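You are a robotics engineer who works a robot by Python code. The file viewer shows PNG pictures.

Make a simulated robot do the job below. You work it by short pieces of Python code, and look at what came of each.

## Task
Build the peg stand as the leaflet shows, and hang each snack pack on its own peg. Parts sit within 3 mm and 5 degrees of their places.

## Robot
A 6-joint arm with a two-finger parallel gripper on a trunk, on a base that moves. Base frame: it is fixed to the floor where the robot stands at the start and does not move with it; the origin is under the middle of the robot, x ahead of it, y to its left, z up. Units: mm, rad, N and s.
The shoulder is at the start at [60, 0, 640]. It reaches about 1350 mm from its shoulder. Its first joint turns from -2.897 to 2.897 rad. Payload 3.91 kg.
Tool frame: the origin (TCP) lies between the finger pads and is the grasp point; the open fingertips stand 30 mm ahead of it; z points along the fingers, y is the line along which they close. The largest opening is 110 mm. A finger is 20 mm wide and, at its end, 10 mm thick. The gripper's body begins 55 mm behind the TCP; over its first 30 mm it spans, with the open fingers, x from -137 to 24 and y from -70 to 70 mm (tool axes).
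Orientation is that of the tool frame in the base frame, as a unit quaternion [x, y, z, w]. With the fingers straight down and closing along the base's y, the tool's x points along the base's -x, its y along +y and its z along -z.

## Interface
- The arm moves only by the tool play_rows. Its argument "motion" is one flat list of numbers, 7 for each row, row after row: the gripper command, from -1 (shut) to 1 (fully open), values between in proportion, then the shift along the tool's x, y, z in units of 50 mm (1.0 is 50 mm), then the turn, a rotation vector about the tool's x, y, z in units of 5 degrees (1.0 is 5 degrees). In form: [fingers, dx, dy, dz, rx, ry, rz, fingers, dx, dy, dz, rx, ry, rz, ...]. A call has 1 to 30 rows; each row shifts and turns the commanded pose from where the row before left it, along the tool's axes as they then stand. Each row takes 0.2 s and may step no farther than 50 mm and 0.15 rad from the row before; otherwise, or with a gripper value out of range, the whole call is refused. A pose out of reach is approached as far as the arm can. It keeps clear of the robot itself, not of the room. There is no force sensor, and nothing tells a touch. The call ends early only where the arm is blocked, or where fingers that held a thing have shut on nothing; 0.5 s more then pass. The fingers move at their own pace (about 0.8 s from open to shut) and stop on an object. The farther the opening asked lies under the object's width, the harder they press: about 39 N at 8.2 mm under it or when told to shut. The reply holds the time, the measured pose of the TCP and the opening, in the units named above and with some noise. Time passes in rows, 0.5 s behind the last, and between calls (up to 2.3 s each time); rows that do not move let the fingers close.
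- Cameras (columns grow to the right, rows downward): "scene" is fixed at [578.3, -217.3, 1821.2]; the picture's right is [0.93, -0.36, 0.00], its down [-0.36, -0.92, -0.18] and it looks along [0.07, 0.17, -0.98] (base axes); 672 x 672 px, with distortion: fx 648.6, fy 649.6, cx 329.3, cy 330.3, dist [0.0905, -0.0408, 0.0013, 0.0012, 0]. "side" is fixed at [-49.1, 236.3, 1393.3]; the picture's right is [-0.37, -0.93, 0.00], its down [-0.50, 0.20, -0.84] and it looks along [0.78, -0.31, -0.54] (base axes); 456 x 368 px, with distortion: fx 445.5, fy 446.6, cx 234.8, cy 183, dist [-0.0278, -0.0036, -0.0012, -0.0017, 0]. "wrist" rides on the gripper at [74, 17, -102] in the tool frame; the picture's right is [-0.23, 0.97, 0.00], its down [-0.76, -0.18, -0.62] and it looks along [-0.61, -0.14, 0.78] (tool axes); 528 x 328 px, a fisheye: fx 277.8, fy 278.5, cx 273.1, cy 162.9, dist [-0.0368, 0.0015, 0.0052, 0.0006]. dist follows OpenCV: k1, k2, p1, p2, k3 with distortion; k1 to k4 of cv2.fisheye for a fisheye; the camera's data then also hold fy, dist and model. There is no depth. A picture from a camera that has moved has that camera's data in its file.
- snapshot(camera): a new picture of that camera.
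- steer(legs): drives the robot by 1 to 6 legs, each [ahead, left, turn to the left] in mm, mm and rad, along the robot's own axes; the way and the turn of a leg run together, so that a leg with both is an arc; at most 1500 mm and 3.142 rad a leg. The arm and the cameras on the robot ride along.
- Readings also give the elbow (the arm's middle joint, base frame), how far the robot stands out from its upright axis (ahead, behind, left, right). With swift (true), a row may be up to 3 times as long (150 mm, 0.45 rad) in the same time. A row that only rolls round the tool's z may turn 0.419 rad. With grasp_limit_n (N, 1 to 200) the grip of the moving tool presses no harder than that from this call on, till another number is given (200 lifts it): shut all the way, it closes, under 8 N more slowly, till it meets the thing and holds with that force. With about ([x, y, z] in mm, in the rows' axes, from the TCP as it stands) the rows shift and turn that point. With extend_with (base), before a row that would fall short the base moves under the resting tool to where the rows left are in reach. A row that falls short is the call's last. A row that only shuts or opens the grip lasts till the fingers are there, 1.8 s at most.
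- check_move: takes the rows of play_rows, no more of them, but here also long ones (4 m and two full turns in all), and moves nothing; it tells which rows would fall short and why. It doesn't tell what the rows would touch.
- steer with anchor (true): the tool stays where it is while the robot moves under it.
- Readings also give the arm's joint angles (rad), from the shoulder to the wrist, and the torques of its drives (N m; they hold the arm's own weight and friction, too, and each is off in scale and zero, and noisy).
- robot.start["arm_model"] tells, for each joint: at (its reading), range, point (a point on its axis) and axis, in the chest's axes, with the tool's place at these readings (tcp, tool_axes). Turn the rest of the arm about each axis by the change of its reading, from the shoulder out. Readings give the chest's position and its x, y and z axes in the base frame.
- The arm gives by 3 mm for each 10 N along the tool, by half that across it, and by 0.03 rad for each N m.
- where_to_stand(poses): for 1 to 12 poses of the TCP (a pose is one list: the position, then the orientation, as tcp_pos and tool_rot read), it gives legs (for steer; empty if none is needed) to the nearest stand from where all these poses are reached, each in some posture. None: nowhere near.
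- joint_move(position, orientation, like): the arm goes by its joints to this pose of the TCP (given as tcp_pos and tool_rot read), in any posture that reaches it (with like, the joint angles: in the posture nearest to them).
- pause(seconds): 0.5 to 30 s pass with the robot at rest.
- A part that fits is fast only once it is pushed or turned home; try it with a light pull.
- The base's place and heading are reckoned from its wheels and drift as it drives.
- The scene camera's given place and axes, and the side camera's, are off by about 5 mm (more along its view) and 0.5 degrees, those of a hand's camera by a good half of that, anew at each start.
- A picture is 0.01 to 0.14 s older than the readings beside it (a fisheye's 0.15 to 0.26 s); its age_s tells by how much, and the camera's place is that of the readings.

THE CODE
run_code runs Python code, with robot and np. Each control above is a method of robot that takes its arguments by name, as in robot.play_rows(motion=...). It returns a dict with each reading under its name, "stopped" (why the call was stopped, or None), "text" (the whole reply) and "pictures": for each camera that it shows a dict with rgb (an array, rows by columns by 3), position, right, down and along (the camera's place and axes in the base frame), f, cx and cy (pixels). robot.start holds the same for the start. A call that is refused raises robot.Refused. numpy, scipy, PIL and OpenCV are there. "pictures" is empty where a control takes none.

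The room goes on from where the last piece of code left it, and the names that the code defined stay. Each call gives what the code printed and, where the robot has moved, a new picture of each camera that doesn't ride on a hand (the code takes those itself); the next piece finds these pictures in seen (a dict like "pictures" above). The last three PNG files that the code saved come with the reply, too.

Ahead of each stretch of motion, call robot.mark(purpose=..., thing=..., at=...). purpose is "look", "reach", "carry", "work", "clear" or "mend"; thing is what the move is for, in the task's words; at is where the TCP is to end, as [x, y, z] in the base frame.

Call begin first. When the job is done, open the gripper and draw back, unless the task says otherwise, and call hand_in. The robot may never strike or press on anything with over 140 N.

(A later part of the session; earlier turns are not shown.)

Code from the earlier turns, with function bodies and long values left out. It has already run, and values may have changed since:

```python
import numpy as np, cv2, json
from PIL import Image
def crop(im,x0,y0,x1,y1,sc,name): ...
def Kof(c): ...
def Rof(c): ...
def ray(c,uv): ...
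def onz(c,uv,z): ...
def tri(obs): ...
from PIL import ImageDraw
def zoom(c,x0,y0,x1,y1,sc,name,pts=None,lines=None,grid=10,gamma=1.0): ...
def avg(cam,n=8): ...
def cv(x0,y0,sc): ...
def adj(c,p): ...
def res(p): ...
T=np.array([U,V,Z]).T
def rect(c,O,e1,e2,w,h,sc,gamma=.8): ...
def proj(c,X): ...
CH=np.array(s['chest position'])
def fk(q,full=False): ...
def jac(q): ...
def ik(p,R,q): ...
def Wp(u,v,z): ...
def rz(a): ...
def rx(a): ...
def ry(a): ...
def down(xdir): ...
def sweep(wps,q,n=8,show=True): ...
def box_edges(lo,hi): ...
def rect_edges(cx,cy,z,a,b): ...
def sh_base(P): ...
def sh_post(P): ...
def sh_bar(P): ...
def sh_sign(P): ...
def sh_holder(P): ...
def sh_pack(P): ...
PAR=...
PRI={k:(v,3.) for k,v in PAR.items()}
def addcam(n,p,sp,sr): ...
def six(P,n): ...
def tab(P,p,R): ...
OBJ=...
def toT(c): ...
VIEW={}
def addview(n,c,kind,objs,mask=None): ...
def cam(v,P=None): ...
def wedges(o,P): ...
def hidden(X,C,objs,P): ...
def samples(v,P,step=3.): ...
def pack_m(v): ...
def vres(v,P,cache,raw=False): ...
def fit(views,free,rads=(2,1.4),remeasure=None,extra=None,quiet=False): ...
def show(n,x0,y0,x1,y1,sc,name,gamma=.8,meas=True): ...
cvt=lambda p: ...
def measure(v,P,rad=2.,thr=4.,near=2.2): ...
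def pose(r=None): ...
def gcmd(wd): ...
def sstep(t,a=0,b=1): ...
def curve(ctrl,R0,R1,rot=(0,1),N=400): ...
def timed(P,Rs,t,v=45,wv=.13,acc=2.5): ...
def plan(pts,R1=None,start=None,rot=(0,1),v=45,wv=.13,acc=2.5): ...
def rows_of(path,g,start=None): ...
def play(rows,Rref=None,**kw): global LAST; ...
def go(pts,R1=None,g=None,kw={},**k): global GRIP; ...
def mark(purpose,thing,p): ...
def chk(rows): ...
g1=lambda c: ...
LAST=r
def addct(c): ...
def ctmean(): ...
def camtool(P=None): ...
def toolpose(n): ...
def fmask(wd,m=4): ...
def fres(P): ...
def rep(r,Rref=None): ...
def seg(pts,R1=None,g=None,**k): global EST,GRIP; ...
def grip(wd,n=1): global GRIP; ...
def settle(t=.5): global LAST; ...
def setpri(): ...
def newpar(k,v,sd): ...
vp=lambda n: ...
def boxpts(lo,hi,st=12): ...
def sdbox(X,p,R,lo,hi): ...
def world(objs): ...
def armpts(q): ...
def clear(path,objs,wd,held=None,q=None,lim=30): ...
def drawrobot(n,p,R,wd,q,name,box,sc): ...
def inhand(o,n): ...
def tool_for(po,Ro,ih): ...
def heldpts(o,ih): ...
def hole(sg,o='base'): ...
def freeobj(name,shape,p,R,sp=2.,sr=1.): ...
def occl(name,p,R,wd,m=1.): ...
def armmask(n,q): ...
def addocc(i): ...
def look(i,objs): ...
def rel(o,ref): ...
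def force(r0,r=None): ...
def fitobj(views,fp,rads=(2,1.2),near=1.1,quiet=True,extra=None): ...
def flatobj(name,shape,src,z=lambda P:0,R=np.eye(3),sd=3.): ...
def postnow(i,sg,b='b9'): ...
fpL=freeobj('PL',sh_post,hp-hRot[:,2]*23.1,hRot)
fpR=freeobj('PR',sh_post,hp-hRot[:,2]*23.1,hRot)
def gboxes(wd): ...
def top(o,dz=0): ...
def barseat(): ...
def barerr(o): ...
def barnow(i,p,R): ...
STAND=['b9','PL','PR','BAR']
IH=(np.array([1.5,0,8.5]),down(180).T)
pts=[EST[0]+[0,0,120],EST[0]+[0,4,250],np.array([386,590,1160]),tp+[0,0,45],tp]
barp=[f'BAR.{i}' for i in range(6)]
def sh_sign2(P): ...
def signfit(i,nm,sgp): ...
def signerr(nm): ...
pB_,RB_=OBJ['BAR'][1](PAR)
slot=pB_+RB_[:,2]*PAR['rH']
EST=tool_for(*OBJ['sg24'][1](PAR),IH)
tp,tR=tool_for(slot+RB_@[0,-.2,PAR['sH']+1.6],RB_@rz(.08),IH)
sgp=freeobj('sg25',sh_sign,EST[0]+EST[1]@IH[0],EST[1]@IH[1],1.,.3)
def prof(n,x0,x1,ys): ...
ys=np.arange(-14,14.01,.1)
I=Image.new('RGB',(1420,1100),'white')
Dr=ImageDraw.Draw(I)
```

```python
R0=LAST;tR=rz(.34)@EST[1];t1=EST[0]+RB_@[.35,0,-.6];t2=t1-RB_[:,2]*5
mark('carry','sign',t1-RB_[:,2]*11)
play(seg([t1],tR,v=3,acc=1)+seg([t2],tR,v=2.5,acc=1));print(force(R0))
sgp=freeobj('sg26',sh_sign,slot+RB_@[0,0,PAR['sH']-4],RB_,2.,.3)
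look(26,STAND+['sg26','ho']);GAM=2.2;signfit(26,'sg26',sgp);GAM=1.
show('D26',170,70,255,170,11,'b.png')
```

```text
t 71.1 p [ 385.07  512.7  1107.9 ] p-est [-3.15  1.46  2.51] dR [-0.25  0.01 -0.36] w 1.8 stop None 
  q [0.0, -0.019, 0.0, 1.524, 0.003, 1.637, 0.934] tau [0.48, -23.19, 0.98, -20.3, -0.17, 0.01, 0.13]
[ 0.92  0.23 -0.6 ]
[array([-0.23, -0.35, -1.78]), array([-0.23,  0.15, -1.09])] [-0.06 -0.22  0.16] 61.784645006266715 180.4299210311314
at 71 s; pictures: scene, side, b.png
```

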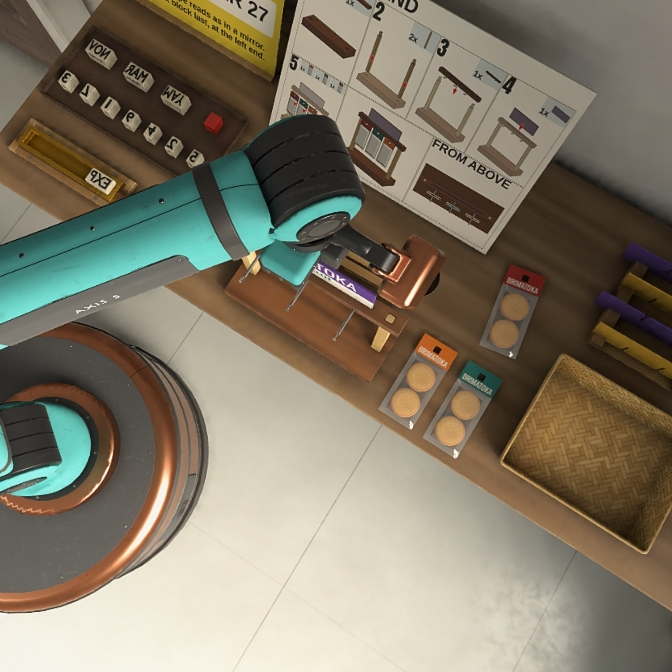

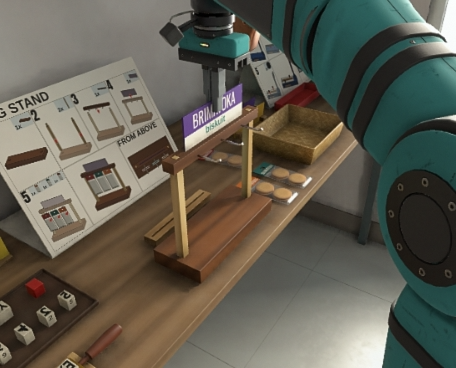

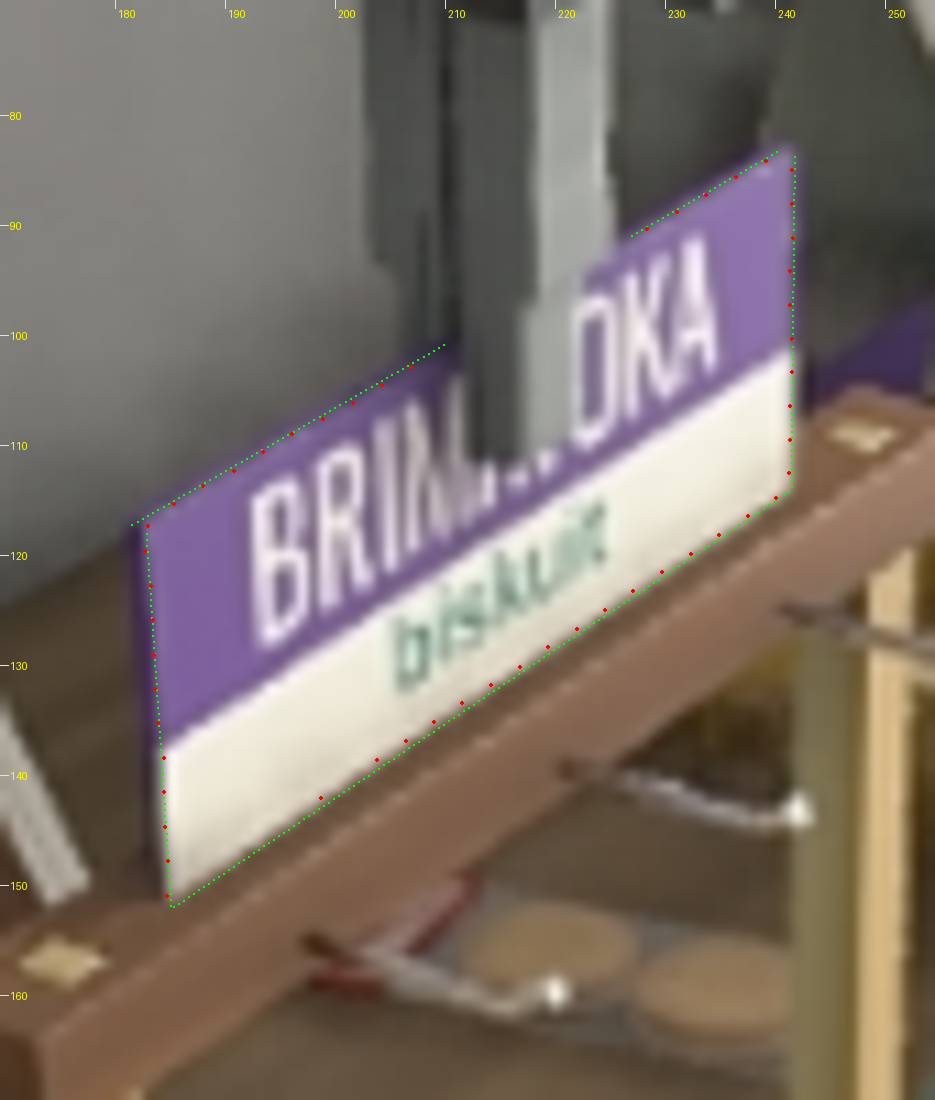

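```python
R0=LAST;dep=4
mark('work','sign',EST[0]-[0,0,8])
for st in(10,4):
    play(seg([EST[0]-RB_[:,2]*st],v=3.5,acc=1));dep+=st;F=force(R0);print(dep,F,pose(R0)[0]-pose()[0])
    if F[2]>8:break
```

```text
t 72.2 p [ 383.75  511.94 1100.7 ] p-est [-4.42  0.68  5.31] dR [ 0.    0.27 -0.46] w 1.8 stop None 
  q [0.003, -0.021, 0.0, 1.539, 0.01, 1.627, 0.93] tau [0.75, -17.31, 0.84, -16.29, -0.44, -0.16, 0.04]
14 [-1.62 -0.66  8.12] [1.32 0.76 7.2 ]
at 72 s; pictures: scene, side
```

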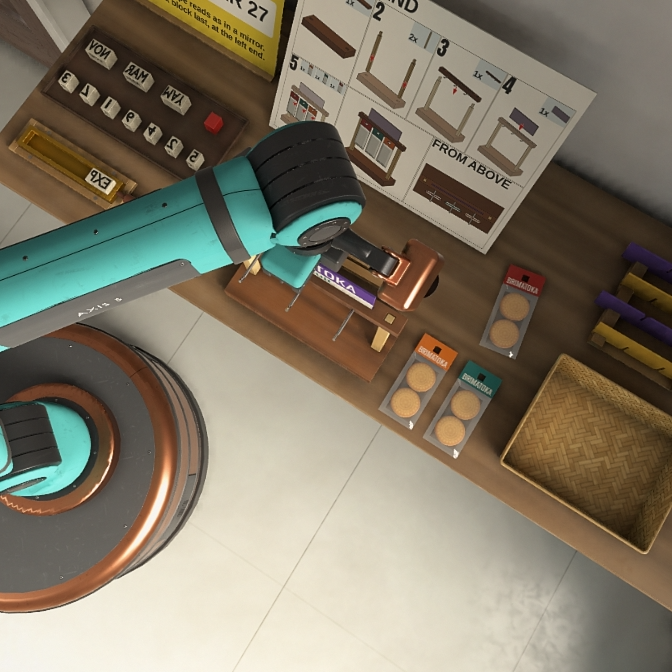

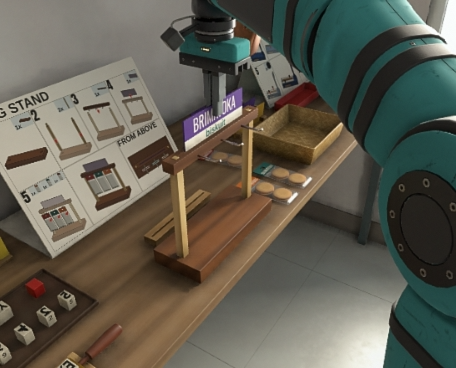

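```python
def sh_sign3(P):
    E,B=sh_sign(P);return [E[i] for i in(3,8,10)],B
PAR['sH']=62.8
sgp=freeobj('SG',sh_sign3,slot+RB_@[0,0,PAR['sH']-11],RB_,1.5,.5)
look(27,['SG','BAR']);VIEW['S27']['objs']=['SG','BAR'];VIEW['S27']['mask']=VIEW['S26']['mask']
for n in('S27','D27'):VIEW[n]['skip']=['BAR']
fitobj(['S27','D27'],sgp,rads=(1.5,1.1),near=.9);signerr('SG')
FULL=STAND+['SG','ho']
def packgrasp(o,d,al,opt,tipz=2.5):
    p,R=OBJ[o][1](PAR);Rg=R@rx(al)@down(opt);c=p+R@[0,-d,0]
    # lowest fingertip corner tipz above the table
    low=30*np.cos(np.radians(al))+10*abs(np.sin(np.radians(al)));h=tipz+low-PAR['kz']
    return c-Rg[:,2]*h/np.cos(np.radians(al)),Rg
def hangpose(i,y,zc,tilt=0,x=0):
    p,R=OBJ['BAR'][1](PAR);return p+R@[70*i+x,y,zc],rz(PAR['b9_a'])@rx(90-tilt)
print(onz(cam('S0'),[(100,243),(300,363),(560,527)],801))
for opt,q6 in((90,2.3),(-90,-.8)):
  for d,al in((100,0),(100,8),(100,15),(85,15)):
    g,Rg=packgrasp('o',d,al,opt);print(opt,d,al,g)
    q=clear(plan([g+[5,-10,40],g],Rg,start=(g+[20,-70,110],Rg),v=20),FULL,68,q=np.array([.3,0,0,2,0,1,q6]),lim=45)
    p,R=OBJ['o'][1](PAR);ih=(Rg.T@(p-g),Rg.T@R);a_=tool_for(*hangpose(1,-70,9,5),ih);b_=tool_for(*hangpose(1,-30,2,5),ih)
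    clear(plan([b_[0]],b_[1],start=a_),FULL,68,q=np.array([.4,0,0,2.2,1.8,1.2,q6-1.4]),lim=45)
```

```text
[array([ 0.16,  0.21, -9.88]), array([  0.16,   0.33, -10.1 ])] [0.31 0.07 0.04] 62.8 180.4299210311314
[[ 26.84 422.87 801.  ]
 [409.43 426.51 801.  ]
 [869.32 422.9  801.  ]]
90 100 0 [581.37 457.48 831.57]
rows 9 margin 0.67 step 0.03 [0.28 0.2  0.   1.78 0.01 1.16 2.22] [((0.2, 1.0), ('f+', 'table')), ((0.8, 1.0), ('f-', 'table')), ((11.3, 1.0), ('F-', 'b90')), ((18.3, 1.0), ('f-', 'b90')), ((18.7, 1.0), ('fore', 'BAR0')), ((23.7, 0.97), ('wrist', 'BAR0')), ((24.1, 1.0), ('body', 'PR0')), ((27.2, 1.0), ('F+', 'table')), ((27.8, 1.0), ('F-', 'table')), ((29.6, 1.0), ('fore', 'peg1')), ((30.9, 1.0), ('wrist', 'PR0')), ((32.0, 0.86), ('neck', 'BAR0')), ((33.7, 1.0), ('fore', 'PR1')), ((34.4, 1.0), ('fore', 'PR0'))]
rows 3 margin 0.25 step 0.04 [ 0.49 -0.08  0.    2.3   1.78  1.17  0.9 ] [((26.5, 1.0), ('f+', 'PR0')), ((44.7, 1.0), ('cop', 'table'))]
90 100 8 [581.32 453.6  832.66]
rows 9 margin 0.74 step 0.03 [0.32 0.17 0.   1.82 0.14 1.07 2.13] [((0.2, 1.0), ('f+', 'table')), ((0.8, 1.0), ('f-', 'table')), ((11.3, 1.0), ('F-', 'b90')), ((18.3, 1.0), ('f-', 'b90')), ((26.8, 1.0), ('F+', 'table')), ((27.4, 1.0), ('F-', 'table')), ((34.6, 1.0), ('body', 'PR0')), ((43.6, 1.0), ('fore', 'BAR0')), ((43.7, 0.97), ('wrist', 'BAR0')), ((43.8, 1.0), ('F-', 'PR0'))]
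rows 3 margin 0.21 step 0.04 [ 0.5  -0.05  0.    2.34  1.91  1.28  0.79] [((27.9, 1.0), ('cop', 'table')), ((28.2, 1.0), ('f+', 'PR0'))]
90 100 15 [581.27 449.96 833.11]
rows 9 margin 0.70 step 0.03 [0.36 0.15 0.   1.86 0.27 1.01 2.03] [((0.2, 1.0), ('f+', 'table')), ((0.8, 1.0), ('f-', 'table')), ((11.3, 1.0), ('F-', 'b90')), ((18.3, 1.0), ('f-', 'b90')), ((26.0, 1.0), ('F+', 'table')), ((26.6, 1.0), ('F-', 'table')), ((44.8, 1.0), ('body', 'PR0'))]
rows 3 margin 0.18 step 0.04 [ 0.49 -0.01  0.    2.37  2.01  1.39  0.71] [((11.6, 1.0), ('cop', 'table')), ((28.2, 1.0), ('f+', 'PR0'))]
90 85 15 [581.49 464.96 833.16]
rows 9 margin 0.72 step 0.03 [0.34 0.16 0.   1.85 0.26 1.01 2.05] [((0.3, 1.0), ('f+', 'table')), ((0.8, 1.0), ('f-', 'table')), ((11.3, 1.0), ('F-', 'b90')), ((18.3, 1.0), ('f-', 'b90')), ((26.0, 1.0), ('F+', 'table')), ((26.6, 1.0), ('F-', 'table')), ((30.7, 1.0), ('body', 'PR0')), ((34.8, 1.0), ('F-', 'PR0')), ((36.5, 1.0), ('f-', 'PR0'))]
rows 3 margin 0.20 step 0.04 [ 0.49 -0.03  0.    2.35  2.01  1.38  0.74] [((9.4, 1.0), ('cop', 'table')), ((26.9, 1.0), ('f+', 'PR0'))]
-90 100 0 [581.37 457.48 831.57]
rows 9 margin 0.67 step 0.03 [ 0.28  0.2   0.    1.78  0.01  1.16 -0.92] [((0.2, 1.0), ('f-', 'table')), ((0.8, 1.0), ('f+', 'table')), ((3.2, 0.71), ('cop', 'BAR0')), ((11.3, 1.0), ('F+', 'b90')), ((12.6, 0.86), ('cop', 'PR0')), ((17.8, 0.71), ('cop', 'PR1')), ((18.3, 1.0), ('f+', 'b90')), ((18.8, 1.0), ('fore', 'BAR0')), ((23.7, 0.97), ('wrist', 'BAR0')), ((24.1, 1.0), ('body', 'PR0')), ((27.2, 1.0), ('F-', 'table')), ((27.8, 1.0), ('F+', 'table')), ((29.7, 1.0), ('fore', 'peg1')), ((31.0, 1.0), ('wrist', 'PR0'))]
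rows 3 margin 0.25 step 0.04 [ 0.49 -0.08  0.    2.3   1.78  1.17 -2.24] [((26.5, 1.0), ('f-', 'PR0'))]
-90 100 8 [581.32 453.6  832.66]
rows 9 margin 0.74 step 0.03 [ 0.32  0.17  0.    1.82  0.14  1.07 -1.01] [((0.2, 1.0), ('f-', 'table')), ((0.8, 1.0), ('f+', 'table')), ((1.1, 0.81), ('cop', 'BAR0')), ((9.7, 1.0), ('cop', 'PR0')), ((11.3, 1.0), ('F+', 'b90')), ((16.0, 0.86), ('cop', 'PR1')), ((18.3, 1.0), ('f+', 'b90')), ((26.8, 1.0), ('F-', 'table')), ((27.4, 1.0), ('F+', 'table')), ((34.6, 1.0), ('body', 'PR0')), ((43.7, 0.97), ('wrist', 'BAR0')), ((43.7, 1.0), ('fore', 'BAR0')), ((43.8, 1.0), ('F+', 'PR0'))]
rows 3 margin 0.21 step 0.04 [ 0.5  -0.05  0.    2.34  1.91  1.28 -2.35] [((28.2, 1.0), ('f-', 'PR0'))]
-90 100 15 [581.27 449.96 833.11]
rows 9 margin 0.70 step 0.03 [ 0.36  0.15  0.    1.86  0.27  1.01 -1.12] [((-0.5, 0.89), ('cop', 'BAR0')), ((0.2, 1.0), ('f-', 'table')), ((0.8, 1.0), ('f+', 'table')), ((9.7, 1.0), ('cop', 'PR0')), ((11.3, 1.0), ('F+', 'b90')), ((13.9, 0.92), ('cop', 'PR1')), ((18.3, 1.0), ('f+', 'b90')), ((26.0, 1.0), ('F-', 'table')), ((26.6, 1.0), ('F+', 'table')), ((44.5, 0.89), ('cop', 'SG0')), ((44.8, 1.0), ('body', 'PR0'))]
rows 3 margin 0.18 step 0.04 [ 0.49 -0.01  0.    2.36  2.01  1.39 -2.44] [((28.2, 1.0), ('f-', 'PR0')), ((35.7, 1.0), ('cam', 'table'))]
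-90 85 15 [581.49 464.96 833.16]
rows 9 margin 0.72 step 0.03 [ 0.34  0.16  0.    1.84  0.26  1.01 -1.1 ] [((0.1, 0.89), ('cop', 'BAR0')), ((0.3, 1.0), ('f-', 'table')), ((0.8, 1.0), ('f+', 'table')), ((9.7, 1.0), ('cop', 'PR0')), ((11.3, 1.0), ('F+', 'b90')), ((14.5, 0.89), ('cop', 'PR1')), ((18.3, 1.0), ('f+', 'b90')), ((26.0, 1.0), ('F-', 'table')), ((26.6, 1.0), ('F+', 'table')), ((30.7, 1.0), ('body', 'PR0')), ((34.8, 1.0), ('F+', 'PR0')), ((36.5, 1.0), ('f+', 'PR0'))]
rows 3 margin 0.20 step 0.04 [ 0.49 -0.03  0.    2.35  2.01  1.38 -2.4 ] [((26.9, 1.0), ('f-', 'PR0')), ((38.6, 1.0), ('cam', 'table'))]
at 72 s; pictures: none, as the robot has not moved
```

```python
def floor(n):
    c=cam(n);us,vs=np.meshgrid(np.arange(-600,1800,4.),np.arange(700,-1100,-4.));X=np.c_[us.ravel(),vs.ravel(),np.zeros(us.size)]
    uv=proj(c,X);d=X-c['position'];bad=(d@c['along'])/np.linalg.norm(d,axis=1)<(.35 if c['model']=='fisheye' else .72);uv[bad]=-9
    uv=uv.reshape(us.shape+(2,)).astype(np.float32);I=Image.fromarray(cv2.remap(c['rgb'].astype(np.uint8),uv[...,0],uv[...,1],cv2.INTER_LINEAR));Dr=ImageDraw.Draw(I)
    for (u,v),col in(((0,0),'red'),((640,-60),'blue'),((160,-200),'green')):
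        x,y=(u+600)/4,(700-v)/4;Dr.ellipse([x-76,y-76,x+76,y+76],outline=col)
    return np.array(I)
Image.fromarray(np.vstack([np.hstack([floor('S9'),floor('W24')]),np.hstack([floor('W0'),floor('D0')])])).save('a.png')
CH0=CH.copy()
for sh in((600,-90),(640,-60),(700,-30)):
    CH=CH0+T@[sh[0],sh[1],0];print('SHIFT',sh)
    for o,i,d in(('r',-1,50),('g',0,90),('o',1,95)):
        g,Rg=packgrasp(o,d,0,-90,3.5)
        q=clear(plan([g+[0,0,40],g],Rg,start=(g+[40,-30,110],Rg),v=20),FULL,68,q=np.array([-.6,0,0,2,0,1,0]),lim=45)
        p,R=OBJ[o][1](PAR);ih=(Rg.T@(p-g),Rg.T@R);a_=tool_for(*hangpose(i,-75,9,4),ih);b_=tool_for(*hangpose(i,-30,2,4),ih)
        clear(plan([b_[0]],b_[1],start=a_,v=10),FULL,68,q=np.array([-1.5,0,0,2.2,-1.8,1.2,2.3]),lim=45)
CH=CH0.copy()
```

```text
SHIFT (600, -90)
rows 9 margin 0.66 step 0.03 [-0.62  0.26  0.    1.69  0.01  1.18 -0.18] [((-4.9, 1.0), ('cop', 'leaflet')), ((1.5, 1.0), ('f-', 'table')), ((2.0, 1.0), ('f+', 'table')), ((28.5, 1.0), ('F-', 'table')), ((29.0, 1.0), ('F+', 'table')), ((30.3, 0.38), ('f-', 'basket')), ((38.1, 0.62), ('F-', 'basket')), ((40.4, 1.0), ('body', 'basket')), ((43.9, 0.29), ('f-', 'divid'))]
rows 7 margin 0.24 step 0.02 [-1.48 -0.18  0.    2.3  -1.93  0.93  2.21] [((22.8, 1.0), ('f+', 'PL0')), ((37.7, 0.73), ('F-', 'peg0')), ((40.3, 0.15), ('f-', 'peg0')), ((42.0, 1.0), ('f-', 'BAR0')), ((42.3, 1.0), ('f+', 'BAR0'))]
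rows 9 margin 0.46 step 0.03 [-0.59 -0.08  0.    2.11  0.01  1.11 -0.04] [((0.7, 1.0), ('f-', 'table')), ((1.3, 1.0), ('f+', 'table')), ((14.9, 0.48), ('f-', 'basket')), ((17.4, 0.71), ('F-', 'basket')), ((27.7, 1.0), ('F-', 'table')), ((28.3, 1.0), ('F+', 'table')), ((29.8, 1.0), ('body', 'basket'))]
rows 7 margin 0.10 step 0.02 [-1.37 -0.23  0.    2.42 -2.09  0.87  2.35] []
rows 9 margin 0.45 step 0.03 [-0.75 -0.09  0.    2.11  0.01  1.11  0.12] [((1.3, 1.0), ('f-', 'table')), ((1.8, 1.0), ('f+', 'table')), ((6.9, 0.71), ('cop', 'BAR0')), ((7.9, 1.0), ('wrist', 'BAR0')), ((11.3, 1.0), ('F+', 'b90')), ((17.6, 0.86), ('cop', 'PR0')), ((18.3, 1.0), ('f+', 'b90')), ((20.0, 1.0), ('body', 'PR0')), ((20.1, 1.0), ('fore', 'BAR0')), ((21.5, 1.0), ('wrist', 'PR0')), ((22.6, 0.71), ('cop', 'PR1')), ((23.5, 1.0), ('wrist', 'PR1')), ((28.2, 1.0), ('F-', 'table')), ((28.8, 1.0), ('F+', 'table'))]
rows 7 margin 0.03 step 0.02 [-1.21 -0.31  0.    2.49 -2.24  0.76  2.44] [((25.6, 1.0), ('f-', 'PR0'))]
SHIFT (640, -60)
rows 9 margin 0.67 step 0.03 [-0.68  0.22  0.    1.76  0.01  1.16 -0.12] [((-4.9, 1.0), ('cop', 'leaflet')), ((1.5, 1.0), ('f-', 'table')), ((2.0, 1.0), ('f+', 'table')), ((28.5, 1.0), ('F-', 'table')), ((29.0, 1.0), ('F+', 'table')), ((30.3, 0.38), ('f-', 'basket')), ((38.1, 0.62), ('F-', 'basket')), ((40.4, 1.0), ('body', 'basket')), ((43.9, 0.29), ('f-', 'divid'))]
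rows 7 margin 0.26 step 0.02 [-1.59 -0.16  0.    2.28 -1.86  1.02  2.18] [((22.8, 1.0), ('f+', 'PL0')), ((37.7, 0.73), ('F-', 'peg0')), ((40.3, 0.15), ('f-', 'peg0')), ((42.0, 1.0), ('f-', 'BAR0')), ((42.3, 1.0), ('f+', 'BAR0'))]
rows 9 margin 0.41 step 0.03 [-0.67 -0.14  0.    2.16  0.01  1.11  0.04] [((0.7, 1.0), ('f-', 'table')), ((1.3, 1.0), ('f+', 'table')), ((14.9, 0.48), ('f-', 'basket')), ((17.4, 0.71), ('F-', 'basket')), ((27.7, 1.0), ('F-', 'table')), ((28.3, 1.0), ('F+', 'table')), ((29.8, 1.0), ('body', 'basket'))]
rows 7 margin 0.12 step 0.02 [-1.5  -0.22  0.    2.41 -1.98  0.97  2.3 ] []
rows 9 margin 0.42 step 0.03 [-0.84 -0.13  0.    2.15  0.01  1.11  0.21] [((1.3, 1.0), ('f-', 'table')), ((1.8, 1.0), ('f+', 'table')), ((5.6, 1.0), ('wrist', 'BAR0')), ((6.9, 0.71), ('cop', 'BAR0')), ((11.3, 1.0), ('F+', 'b90')), ((17.6, 0.86), ('cop', 'PR0')), ((18.3, 1.0), ('f+', 'b90')), ((20.0, 1.0), ('body', 'PR0')), ((20.1, 1.0), ('fore', 'BAR0')), ((21.0, 1.0), ('wrist', 'PR0')), ((22.2, 1.0), ('wrist', 'PR1')), ((22.6, 0.71), ('cop', 'PR1')), ((28.2, 1.0), ('F-', 'table')), ((28.8, 1.0), ('F+', 'table'))]
rows 7 margin 0.04 step 0.02 [-1.36 -0.31  0.    2.49 -2.09  0.86  2.35] [((25.6, 1.0), ('f-', 'PR0'))]
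SHIFT (700, -30)
rows 9 margin 0.68 step 0.03 [-0.77  0.18  0.    1.81  0.01  1.15 -0.03] [((-4.9, 1.0), ('cop', 'leaflet')), ((1.5, 1.0), ('f-', 'table')), ((2.0, 1.0), ('f+', 'table')), ((28.5, 1.0), ('F-', 'table')), ((29.0, 1.0), ('F+', 'table')), ((30.3, 0.38), ('f-', 'basket')), ((38.1, 0.62), ('F-', 'basket')), ((40.4, 1.0), ('body', 'basket')), ((43.9, 0.29), ('f-', 'divid'))]
rows 7 margin 0.32 step 0.02 [-1.72 -0.09  0.    2.22 -1.78  1.12  2.15] [((22.8, 1.0), ('f+', 'PL0')), ((37.7, 0.73), ('F-', 'peg0')), ((40.3, 0.15), ('f-', 'peg0')), ((42.0, 1.0), ('f-', 'BAR0')), ((42.3, 1.0), ('f+', 'BAR0'))]
rows 9 margin 0.37 step 0.03 [-0.81 -0.18  0.    2.2   0.01  1.12  0.18] [((0.7, 1.0), ('f-', 'table')), ((1.3, 1.0), ('f+', 'table')), ((14.9, 0.48), ('f-', 'basket')), ((17.4, 0.71), ('F-', 'basket')), ((27.7, 1.0), ('F-', 'table')), ((28.3, 1.0), ('F+', 'table')), ((29.8, 1.0), ('body', 'basket'))]
rows 7 margin 0.17 step 0.02 [-1.65 -0.16  0.    2.37 -1.87  1.08  2.26] []
rows 9 margin 0.39 step 0.03 [-0.98 -0.15  0.    2.17  0.01  1.11  0.34] [((1.3, 1.0), ('f-', 'table')), ((1.8, 1.0), ('f+', 'table')), ((6.9, 0.71), ('cop', 'BAR0')), ((11.3, 1.0), ('F+', 'b90')), ((11.3, 1.0), ('wrist', 'BAR0')), ((17.6, 0.86), ('cop', 'PR0')), ((18.3, 1.0), ('f+', 'b90')), ((20.0, 1.0), ('body', 'PR0')), ((20.1, 1.0), ('fore', 'BAR0')), ((22.6, 0.71), ('cop', 'PR1')), ((23.4, 1.0), ('wrist', 'PR0')), ((24.4, 1.0), ('wrist', 'PR1')), ((28.2, 1.0), ('F-', 'table')), ((28.8, 1.0), ('F+', 'table'))]
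rows 7 margin 0.08 step 0.02 [-1.54 -0.26  0.    2.46 -1.94  1.    2.28] [((25.6, 1.0), ('f-', 'PR0'))]
at 72 s; pictures: a.png
```

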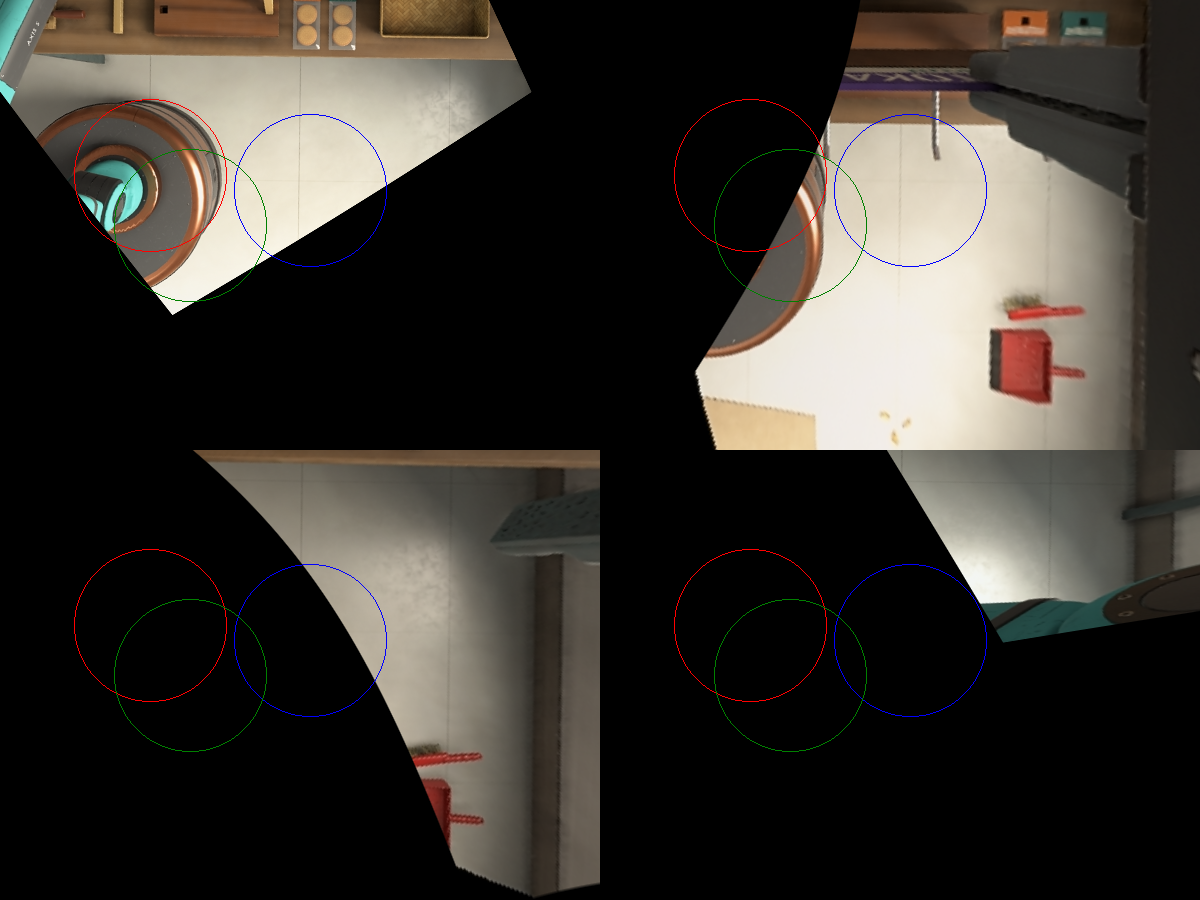

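```python
def simpack(o,i,d,al,tilt,others,qs):
    g,Rg=packgrasp(o,d,al,90,3.5);p,R=OBJ[o][1](PAR);ih=(Rg.T@(p-g),Rg.T@R)
    a_=tool_for(*hangpose(i,-72,11,tilt),ih);b_=tool_for(*hangpose(i,-32,2,tilt),ih);print(o,g,a_[0])
    q=ik(T@g,T@Rg,qs)
    pts=carrypts(o,g,a_[0])
    q=clear([(g,Rg,0)]+plan(pts,a_[1],start=(g,Rg),rot=ROTS[o],wv=.11),FULL+others,60,heldpts(o,ih),q=q,lim=40)
    clear(plan([b_[0]],b_[1],start=a_,v=10),FULL,60,q=q,lim=40)
def carrypts(o,g,a):
    if o=='r':return [g+[0,0,90],np.array([640,480,965]),np.array([560,350,950]),a+[40,-50,5],a+[0,-25,0],a]
    return [g+[0,0,60],g+[-5,-70,115],a+[35,-50,8],a+[0,-22,0],a]
ROTS={'r':(.12,.75),'g':(.1,.85),'o':(.1,.9)}
for sh in((170,-210),(220,-250)):
    CH=CH0+T@[sh[0],sh[1],0];print('SHIFT',sh)
    qs=np.array([0,.3,0,1.6,0,1.2,2.5])
    simpack('r',-1,95,5,3,['g','o'],qs);simpack('g',0,95,0,4,['o'],qs);simpack('o',1,100,8,4,[],qs)
CH=CH0.copy()
```

```text
SHIFT (170, -210)
r [659.15 635.24 833.41] [315.16 406.82 934.13]
rows 23 margin 0.08 step 0.21 [-0.36 -0.21  0.    2.45  2.73  0.75  0.32] [((-3.2, 0.0), ('held', 'table')), ((1.4, 0.0), ('f+', 'table')), ((1.8, 0.0), ('f-', 'table')), ((9.2, 1.0), ('held', 'peg-1')), ((19.9, 0.0), ('fore', 'BAR0')), ((27.2, 0.0), ('F+', 'basket')), ((27.6, 0.04), ('held', 'g0')), ((28.1, 0.0), ('F+', 'table')), ((28.4, 0.0), ('body', 'basket')), ((28.6, 0.0), ('F-', 'table')), ((29.5, 0.51), ('held', 'BAR0')), ((30.9, 0.0), ('cop', 'basket')), ((34.3, 0.04), ('held', 'o0')), ((34.6, 0.0), ('fore', 'PR1'))]
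rows 7 margin 0.09 step 0.02 [-0.38 -0.13  0.    2.4   2.77  0.77  0.28] [((27.4, 1.0), ('f-', 'PL0')), ((28.1, 1.0), ('cop', 'table'))]
g [661.21 461.25 832.04] [385.15 405.53 936.78]
rows 20 margin 0.16 step 0.22 [-0.19 -0.19  0.    2.38  2.4   0.69  0.59] [((-3.8, 0.0), ('held', 'table')), ((0.7, 0.0), ('f+', 'table')), ((1.2, 0.0), ('f-', 'table')), ((9.2, 1.0), ('held', 'peg0')), ((9.7, 0.02), ('f-', 'o0')), ((17.7, 0.0), ('F-', 'o0')), ((19.6, 0.03), ('held', 'o0')), ((23.5, 0.66), ('held', 'peg1')), ((26.4, 0.0), ('F+', 'basket')), ((27.7, 0.0), ('F+', 'table')), ((28.2, 0.0), ('F-', 'table')), ((28.3, 0.51), ('held', 'BAR0')), ((29.8, 0.0), ('body', 'basket')), ((33.6, 0.0), ('f+', 'basket'))]
rows 7 margin 0.18 step 0.02 [-0.23 -0.12  0.    2.34  2.47  0.69  0.52] []
o [581.32 453.46 833.66] [455.14 403.26 927.5 ]
rows 19 margin 0.18 step 0.21 [-0.04 -0.09  0.    2.37  2.39  0.95  0.55] [((-3.2, 0.0), ('held', 'table')), ((1.3, 0.0), ('f+', 'table')), ((1.7, 0.0), ('f-', 'table')), ((9.2, 1.0), ('held', 'peg1')), ((15.3, 0.0), ('F-', 'b90')), ((18.4, 0.52), ('held', 'BAR0')), ((21.7, 0.51), ('held', 'PR0')), ((21.9, 0.09), ('f-', 'b90')), ((27.8, 0.0), ('F+', 'table')), ((28.3, 0.0), ('F-', 'table')), ((29.8, 0.52), ('held', 'PR1')), ((31.7, 0.12), ('held', 'b90')), ((34.7, 0.0), ('body', 'PR0')), ((39.1, 1.0), ('held', 'peg0'))]
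rows 7 margin 0.20 step 0.01 [-0.09 -0.02  0.    2.32  2.45  0.94  0.5 ] [((26.6, 1.0), ('cop', 'table')), ((29.3, 1.0), ('f+', 'PR0'))]
SHIFT (220, -250)
r [659.15 635.24 833.41] [315.16 406.82 934.13]
rows 23 margin -0.08 step 0.24 [-0.5  -0.16  0.    2.41  2.94  0.72  0.16] [((-3.2, 0.0), ('held', 'table')), ((1.4, 0.0), ('f+', 'table')), ((1.8, 0.0), ('f-', 'table')), ((9.2, 1.0), ('held', 'peg-1')), ((27.2, 0.0), ('F+', 'basket')), ((27.6, 0.04), ('held', 'g0')), ((28.1, 0.0), ('F+', 'table')), ((28.4, 0.0), ('body', 'basket')), ((28.6, 0.0), ('F-', 'table')), ((28.8, 0.0), ('fore', 'BAR0')), ((29.5, 0.51), ('held', 'BAR0')), ((30.9, 0.0), ('cop', 'basket')), ((34.3, 0.04), ('held', 'o0')), ((34.9, 0.01), ('f+', 'basket'))]
rows 7 margin -0.10 step 0.02 [-0.51 -0.08  0.    2.35  2.96  0.74  0.14] [((27.4, 1.0), ('f-', 'PL0')), ((28.1, 1.0), ('cop', 'table'))]
g [661.21 461.25 832.04] [385.15 405.53 936.78]
rows 20 margin 0.18 step 0.28 [-0.34 -0.16  0.    2.35  2.61  0.62  0.42] [((-3.8, 0.0), ('held', 'table')), ((0.7, 0.0), ('f+', 'table')), ((1.2, 0.0), ('f-', 'table')), ((9.2, 1.0), ('held', 'peg0')), ((9.7, 0.02), ('f-', 'o0')), ((17.7, 0.0), ('F-', 'o0')), ((19.6, 0.03), ('held', 'o0')), ((23.5, 0.66), ('held', 'peg1')), ((26.4, 0.0), ('F+', 'basket')), ((27.7, 0.0), ('F+', 'table')), ((28.2, 0.0), ('F-', 'table')), ((28.3, 0.51), ('held', 'BAR0')), ((29.8, 0.0), ('body', 'basket')), ((33.6, 0.0), ('f+', 'basket'))]
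rows 7 margin 0.19 step 0.02 [-0.36 -0.08  0.    2.3   2.67  0.63  0.37] []
o [581.32 453.46 833.66] [455.14 403.26 927.5 ]
rows 19 margin 0.19 step 0.25 [-0.19 -0.07  0.    2.36  2.55  0.88  0.44] [((-3.2, 0.0), ('held', 'table')), ((1.3, 0.0), ('f+', 'table')), ((1.7, 0.0), ('f-', 'table')), ((9.2, 1.0), ('held', 'peg1')), ((15.3, 0.0), ('F-', 'b90')), ((18.4, 0.52), ('held', 'BAR0')), ((21.7, 0.51), ('held', 'PR0')), ((21.9, 0.09), ('f-', 'b90')), ((27.8, 0.0), ('F+', 'table')), ((28.3, 0.0), ('F-', 'table')), ((29.8, 0.52), ('held', 'PR1')), ((31.7, 0.12), ('held', 'b90')), ((34.7, 0.0), ('body', 'PR0')), ((38.1, 0.02), ('wrist', 'BAR0'))]
rows 7 margin 0.21 step 0.01 [-0.22 -0.    0.    2.3   2.6   0.88  0.4 ] [((26.6, 1.0), ('cop', 'table')), ((29.3, 1.0), ('f+', 'PR0'))]
at 72 s; pictures: none, as the robot has not moved
```

```python
up=EST[0]+[0,0,50]
mark('clear','sign',up)
play(seg([EST[0]+RB_[:,2]*3],v=3,acc=1)+grip(30)+seg([up],g=lambda t:30+40*t,v=20,acc=1.5))
sgp=freeobj('SG',sh_sign3,slot+RB_@[0,0,PAR['sH']-10],RB_,2.,2.)
look(28,['SG','BAR']);VIEW['S28']['objs']=['SG','BAR'];VIEW['S28']['mask']=VIEW['S24']['mask']
for n in('S28','D28'):VIEW[n]['skip']=['BAR']
fitobj(['S28','D28'],sgp,rads=(2.5,1.5,1.1),near=.9);signerr('SG')
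show('D28',150,70,270,180,10,'a.png');show('S28',290,240,420,340,9,'b.png')
```

```text
t 74.4 p [ 385.37  512.1  1147.3 ] p-est [-2.8   0.84  1.91] dR [-0.05  0.37 -0.46] w 69.8 stop None 
  q [0.003, -0.007, 0.0, 1.438, 0.009, 1.714, 0.932] tau [0.19, -21.99, 0.81, -20.2, -0.16, 0.08, 0.06]
[array([ 0.71,  0.94, -9.77]), array([ 0.71,  1.05, -9.5 ])] [ 0.66 -0.09  0.04] 62.8 180.4299210311314
at 74 s; pictures: scene, side, a.png, b.png
```

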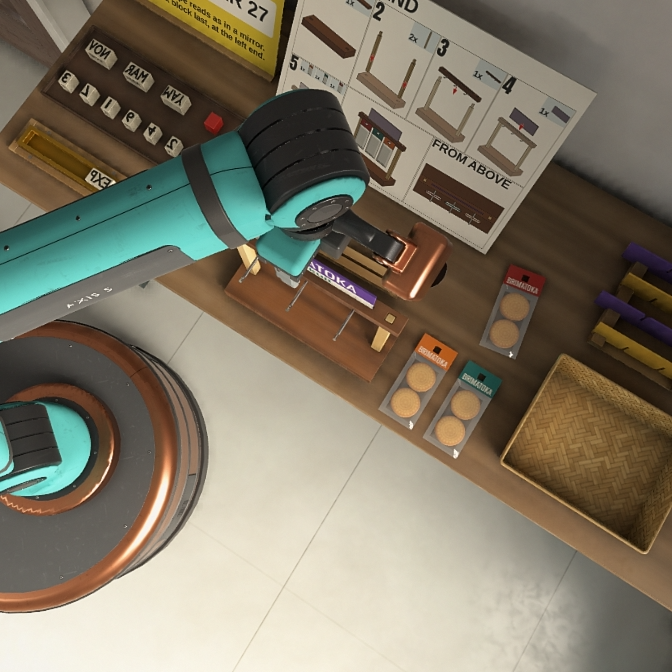

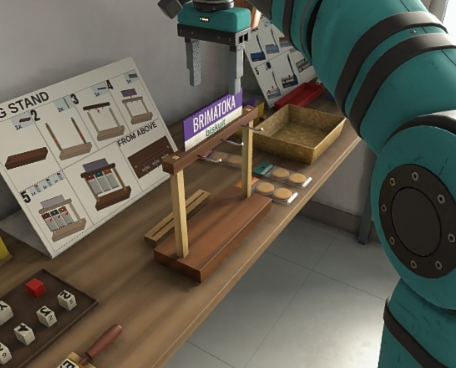

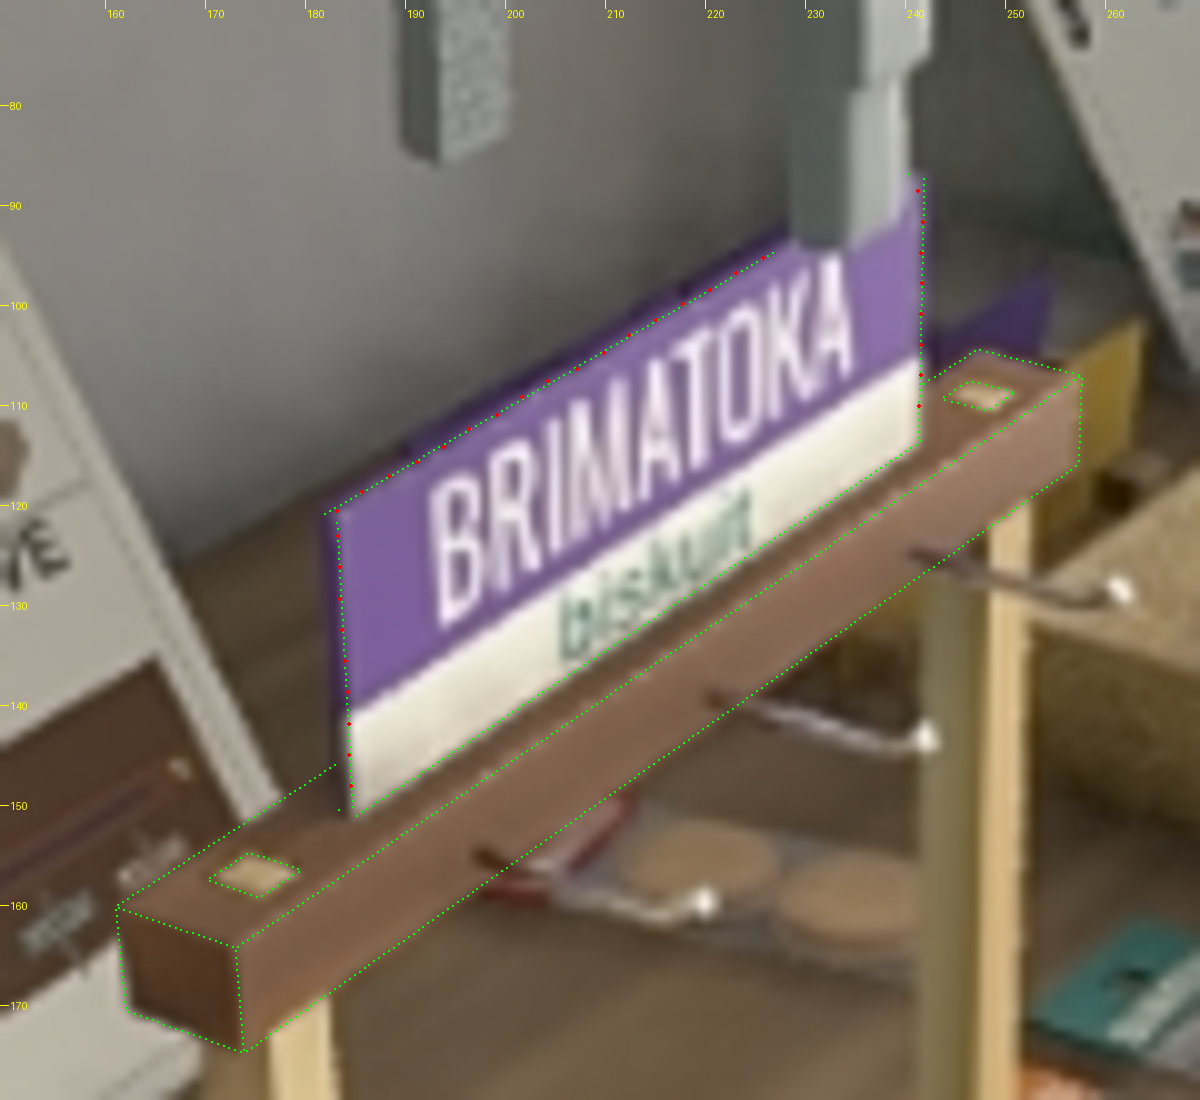

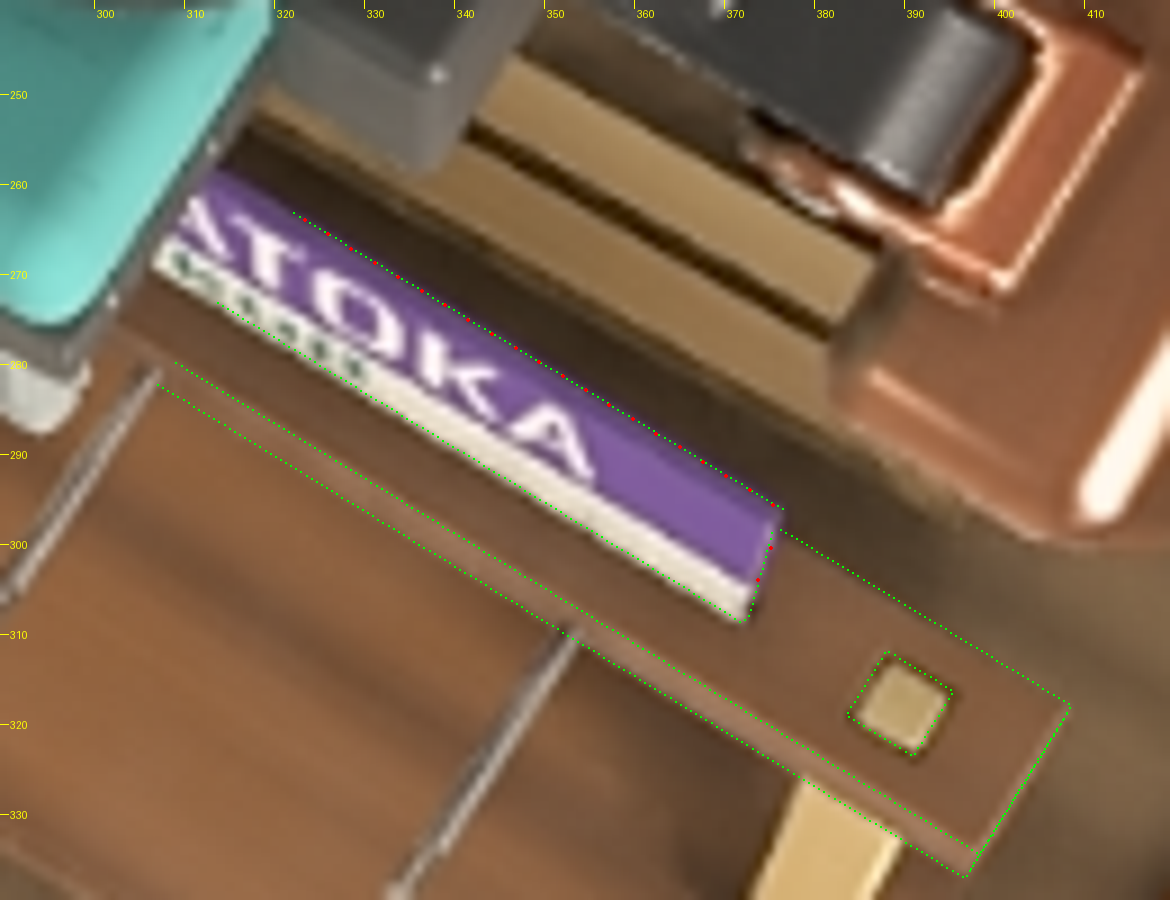

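```python
g,Rg=packgrasp('r',100,6,90,3.)
leg=T@[175,-235,0]
mark('reach','red snack pack',g)
r=robot.steer(legs=[[float(leg[0]),float(leg[1]),0.]]);LAST=r;print(r['text']);EST=pose();settle()
look(29,STAND+['SG','ho','o','g','r'])
show('W29',0,0,528,328,2.6,'a.png')
```

```text
time_s: 76.7
tcp_pos: [554.6, -280.4, 1147.6]
tool_rot: [0.45, 0.893, 0.003, -0.005]
gripper_width: 69.8
joint angles: [0.003, -0.007, 0.0, 1.438, 0.01, 1.714, 0.932]
joint torques: [0.88, -22.54, 1.16, -19.78, -0.19, -0.05, 0.0]
elbow: [18.7, -280.7, 1232.4]
robot x, y, heading: [-84.4, -283.9, 0.005]
stands out: [769.0, 305.0, 305.0, 305.0]
chest position: [-24.0, -281.8, 639.4]
chest axes: [[1.0, 0.0028, -0.0029], [-0.0028, 1.0, 0.0], [0.0029, 0.0, 1.0]]
t 77.2 p [ 557.12  275.35 1147.6 ] p-est [-0.1  0.2  0. ] dR [0. 0. 0.] w 69.8 stop None 
  q [0.003, -0.007, 0.0, 1.438, 0.009, 1.714, 0.932] tau [0.21, -22.14, 0.73, -19.16, 0.02, 0.01, 0.16]
at 77 s; pictures: scene, side, a.png
```

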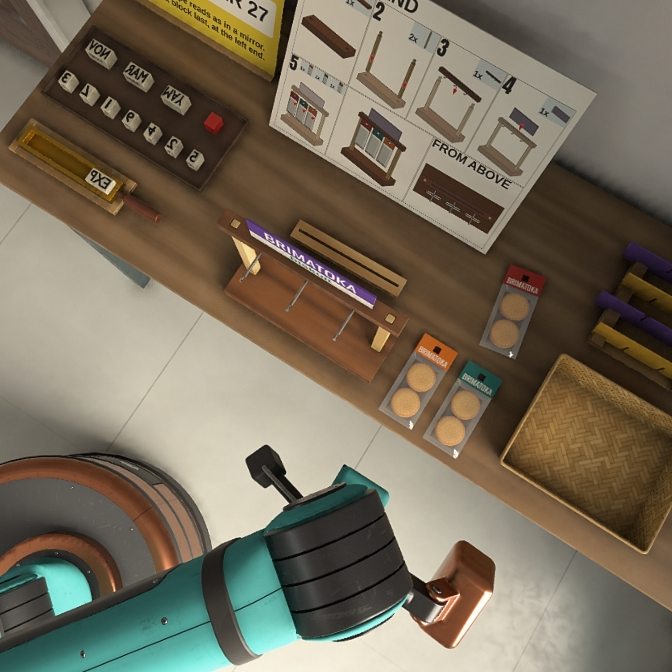

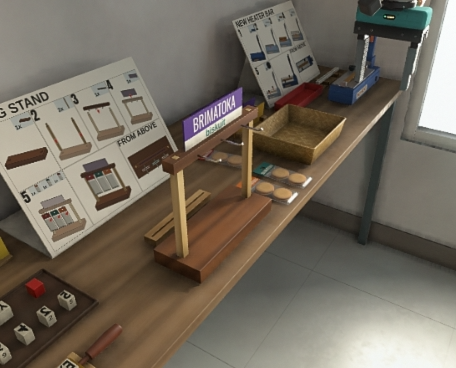

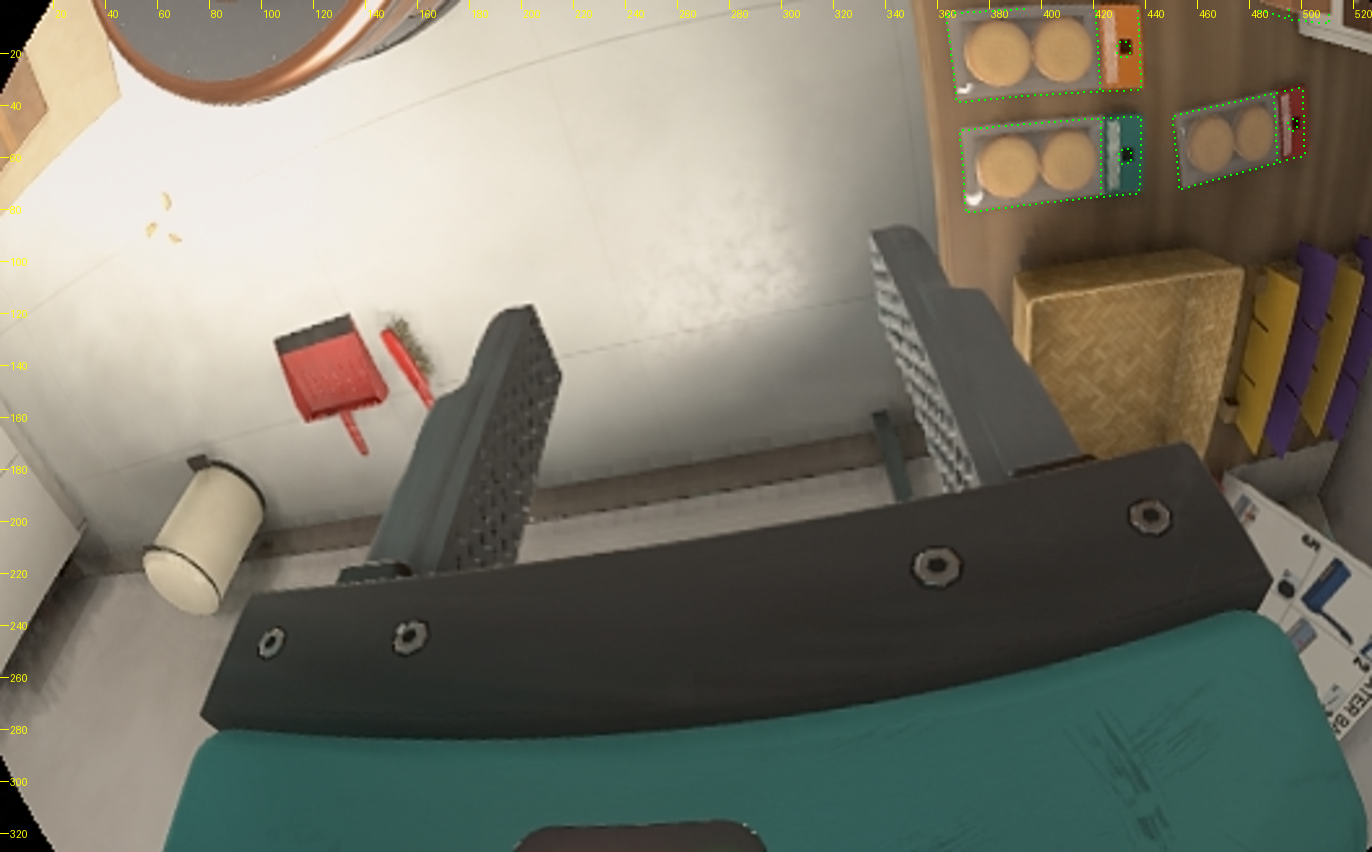

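```python
CH=np.array(LAST['chest position']);CA=np.array(LAST['chest axes']).T
print(fk(np.array(LAST['joint angles']))[0]@T-pose()[0])
def standfit(i,extra_objs=[]):
    for n in(f'S{i}',f'D{i}'):VIEW[n]['objs']=STAND+['SG',f'G{i}']+extra_objs;VIEW[n]['skip']=list(extra_objs)
    fitobj([f'S{i}',f'D{i}'],['b9_u','b9_v','b9_a']+fpL+fpR+barp+[f'SG.{k}' for k in range(6)],rads=(1.5,1.1),near=1.1,extra=joints)
    bp_=OBJ['b9'][1](PAR)
    print('base',[round(PAR[k],2) for k in('b9_u','b9_v','b9_a')])
    for o in('PL','PR','BAR','SG'):print(o,*rel(o,bp_))
def joints(P):
    pb_,Rb_=OBJ['BAR'][1](P);p0,R0_=OBJ['b9'][1](P);r=[]
    for sg,o in((-1,'PL'),(1,'PR')):
        p,R=OBJ[o][1](P);r+=list((p+R[:,2]*P['pL']-pb_-Rb_@[sg*P['sp']/2,0,0])/[.4,.4,1.5])+list((p-p0-R0_@[sg*P['sp']/2,0,P['bH']-23])/[.4,.4,1.5])
    p,R=OBJ['SG'][1](P);r+=list((p-R[:,2]*(P['sH']-5)-pb_-Rb_[:,2]*15)[:2]/.4)
    return np.array(r)
standfit(29)
def pegtips(i):
    p,R=OBJ['BAR'][1](PAR);X=[p+R@[70*k,-57.9,10.4] for k in(-1,0,1)];L=[[p+R@[70*k,y,z] for y,z in((-12,5.5),(-50,5.5),(-57.9,10.4))] for k in(-1,0,1)]
    zoom(cam(f'S{i}'),225,240,365,350,10,'a.png',lines=[proj(cam(f'S{i}'),l) for l in L],gamma=.8);zoom(cam(f'D{i}'),185,115,275,175,15,'b.png',lines=[proj(cam(f'D{i}'),l) for l in L],gamma=.8)
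pegtips(29)
hov=g+[0,0,45];pts=[np.array([630,420,1110]),hov+[5,-40,130],hov+[0,0,35],hov]
q=clear(plan(pts,Rg,start=EST,rot=(0,.8)),FULL+['o','g','r'],70,lim=50)
clear(plan([g],Rg,start=(hov,Rg)),FULL+['o','g'],70,q=q,lim=50);chk(rows_of(plan(pts,Rg,start=EST,rot=(0,.8))+[(g,Rg,1)],70,EST))
```

```text
[-2.87 -1.92  2.4 ]
base [np.float64(384.27), np.float64(511.9), np.float64(-0.46)]
PL [-114.63    0.07    8.55] [-0.13 -0.03 -0.8 ]
PR [115.03  -0.35   8.57] [-0.22  0.06 -0.3 ]
BAR [  0.05   0.46 218.11] [ 0.   -0.02  0.02]
SG [  0.51   0.82 290.87] [0.03 0.09 0.13]
rows 17 margin 0.30 step 0.13 [-0.12  0.59  0.    1.11  0.07  1.36  2.46] [((26.4, 1.0), ('F+', 'basket')), ((29.5, 1.0), ('f+', 'basket')), ((35.3, 1.0), ('f+', 'r0')), ((35.4, 1.0), ('f-', 'r0')), ((42.4, 1.0), ('fore', 'BAR0')), ((45.8, 1.0), ('f+', 'table')), ((46.3, 1.0), ('f-', 'table'))]
rows 3 margin 0.55 step 0.04 [-0.12  0.6   0.    1.18  0.08  1.28  2.45] [((0.8, 1.0), ('f+', 'table')), ((1.3, 1.0), ('f-', 'table')), ((21.4, 1.0), ('F+', 'basket')), ((24.3, 1.0), ('fore', 'BAR0')), ((27.2, 1.0), ('body', 'basket')), ((27.5, 1.0), ('F+', 'table')), ((27.9, 1.0), ('cop', 'basket')), ((28.0, 1.0), ('F-', 'table')), ((29.1, 0.41), ('f+', 'basket')), ((39.6, 1.0), ('fore', 'PR1')), ((43.7, 1.0), ('F-', 'o0')), ((44.2, 1.0), ('f-', 'o0')), ((45.0, 1.0), ('fore', 'PR0')), ((46.2, 1.0), ('f-', 'g0'))]
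18 every row is in reach
at 77 s; pictures: scene, side, a.png, b.png
```

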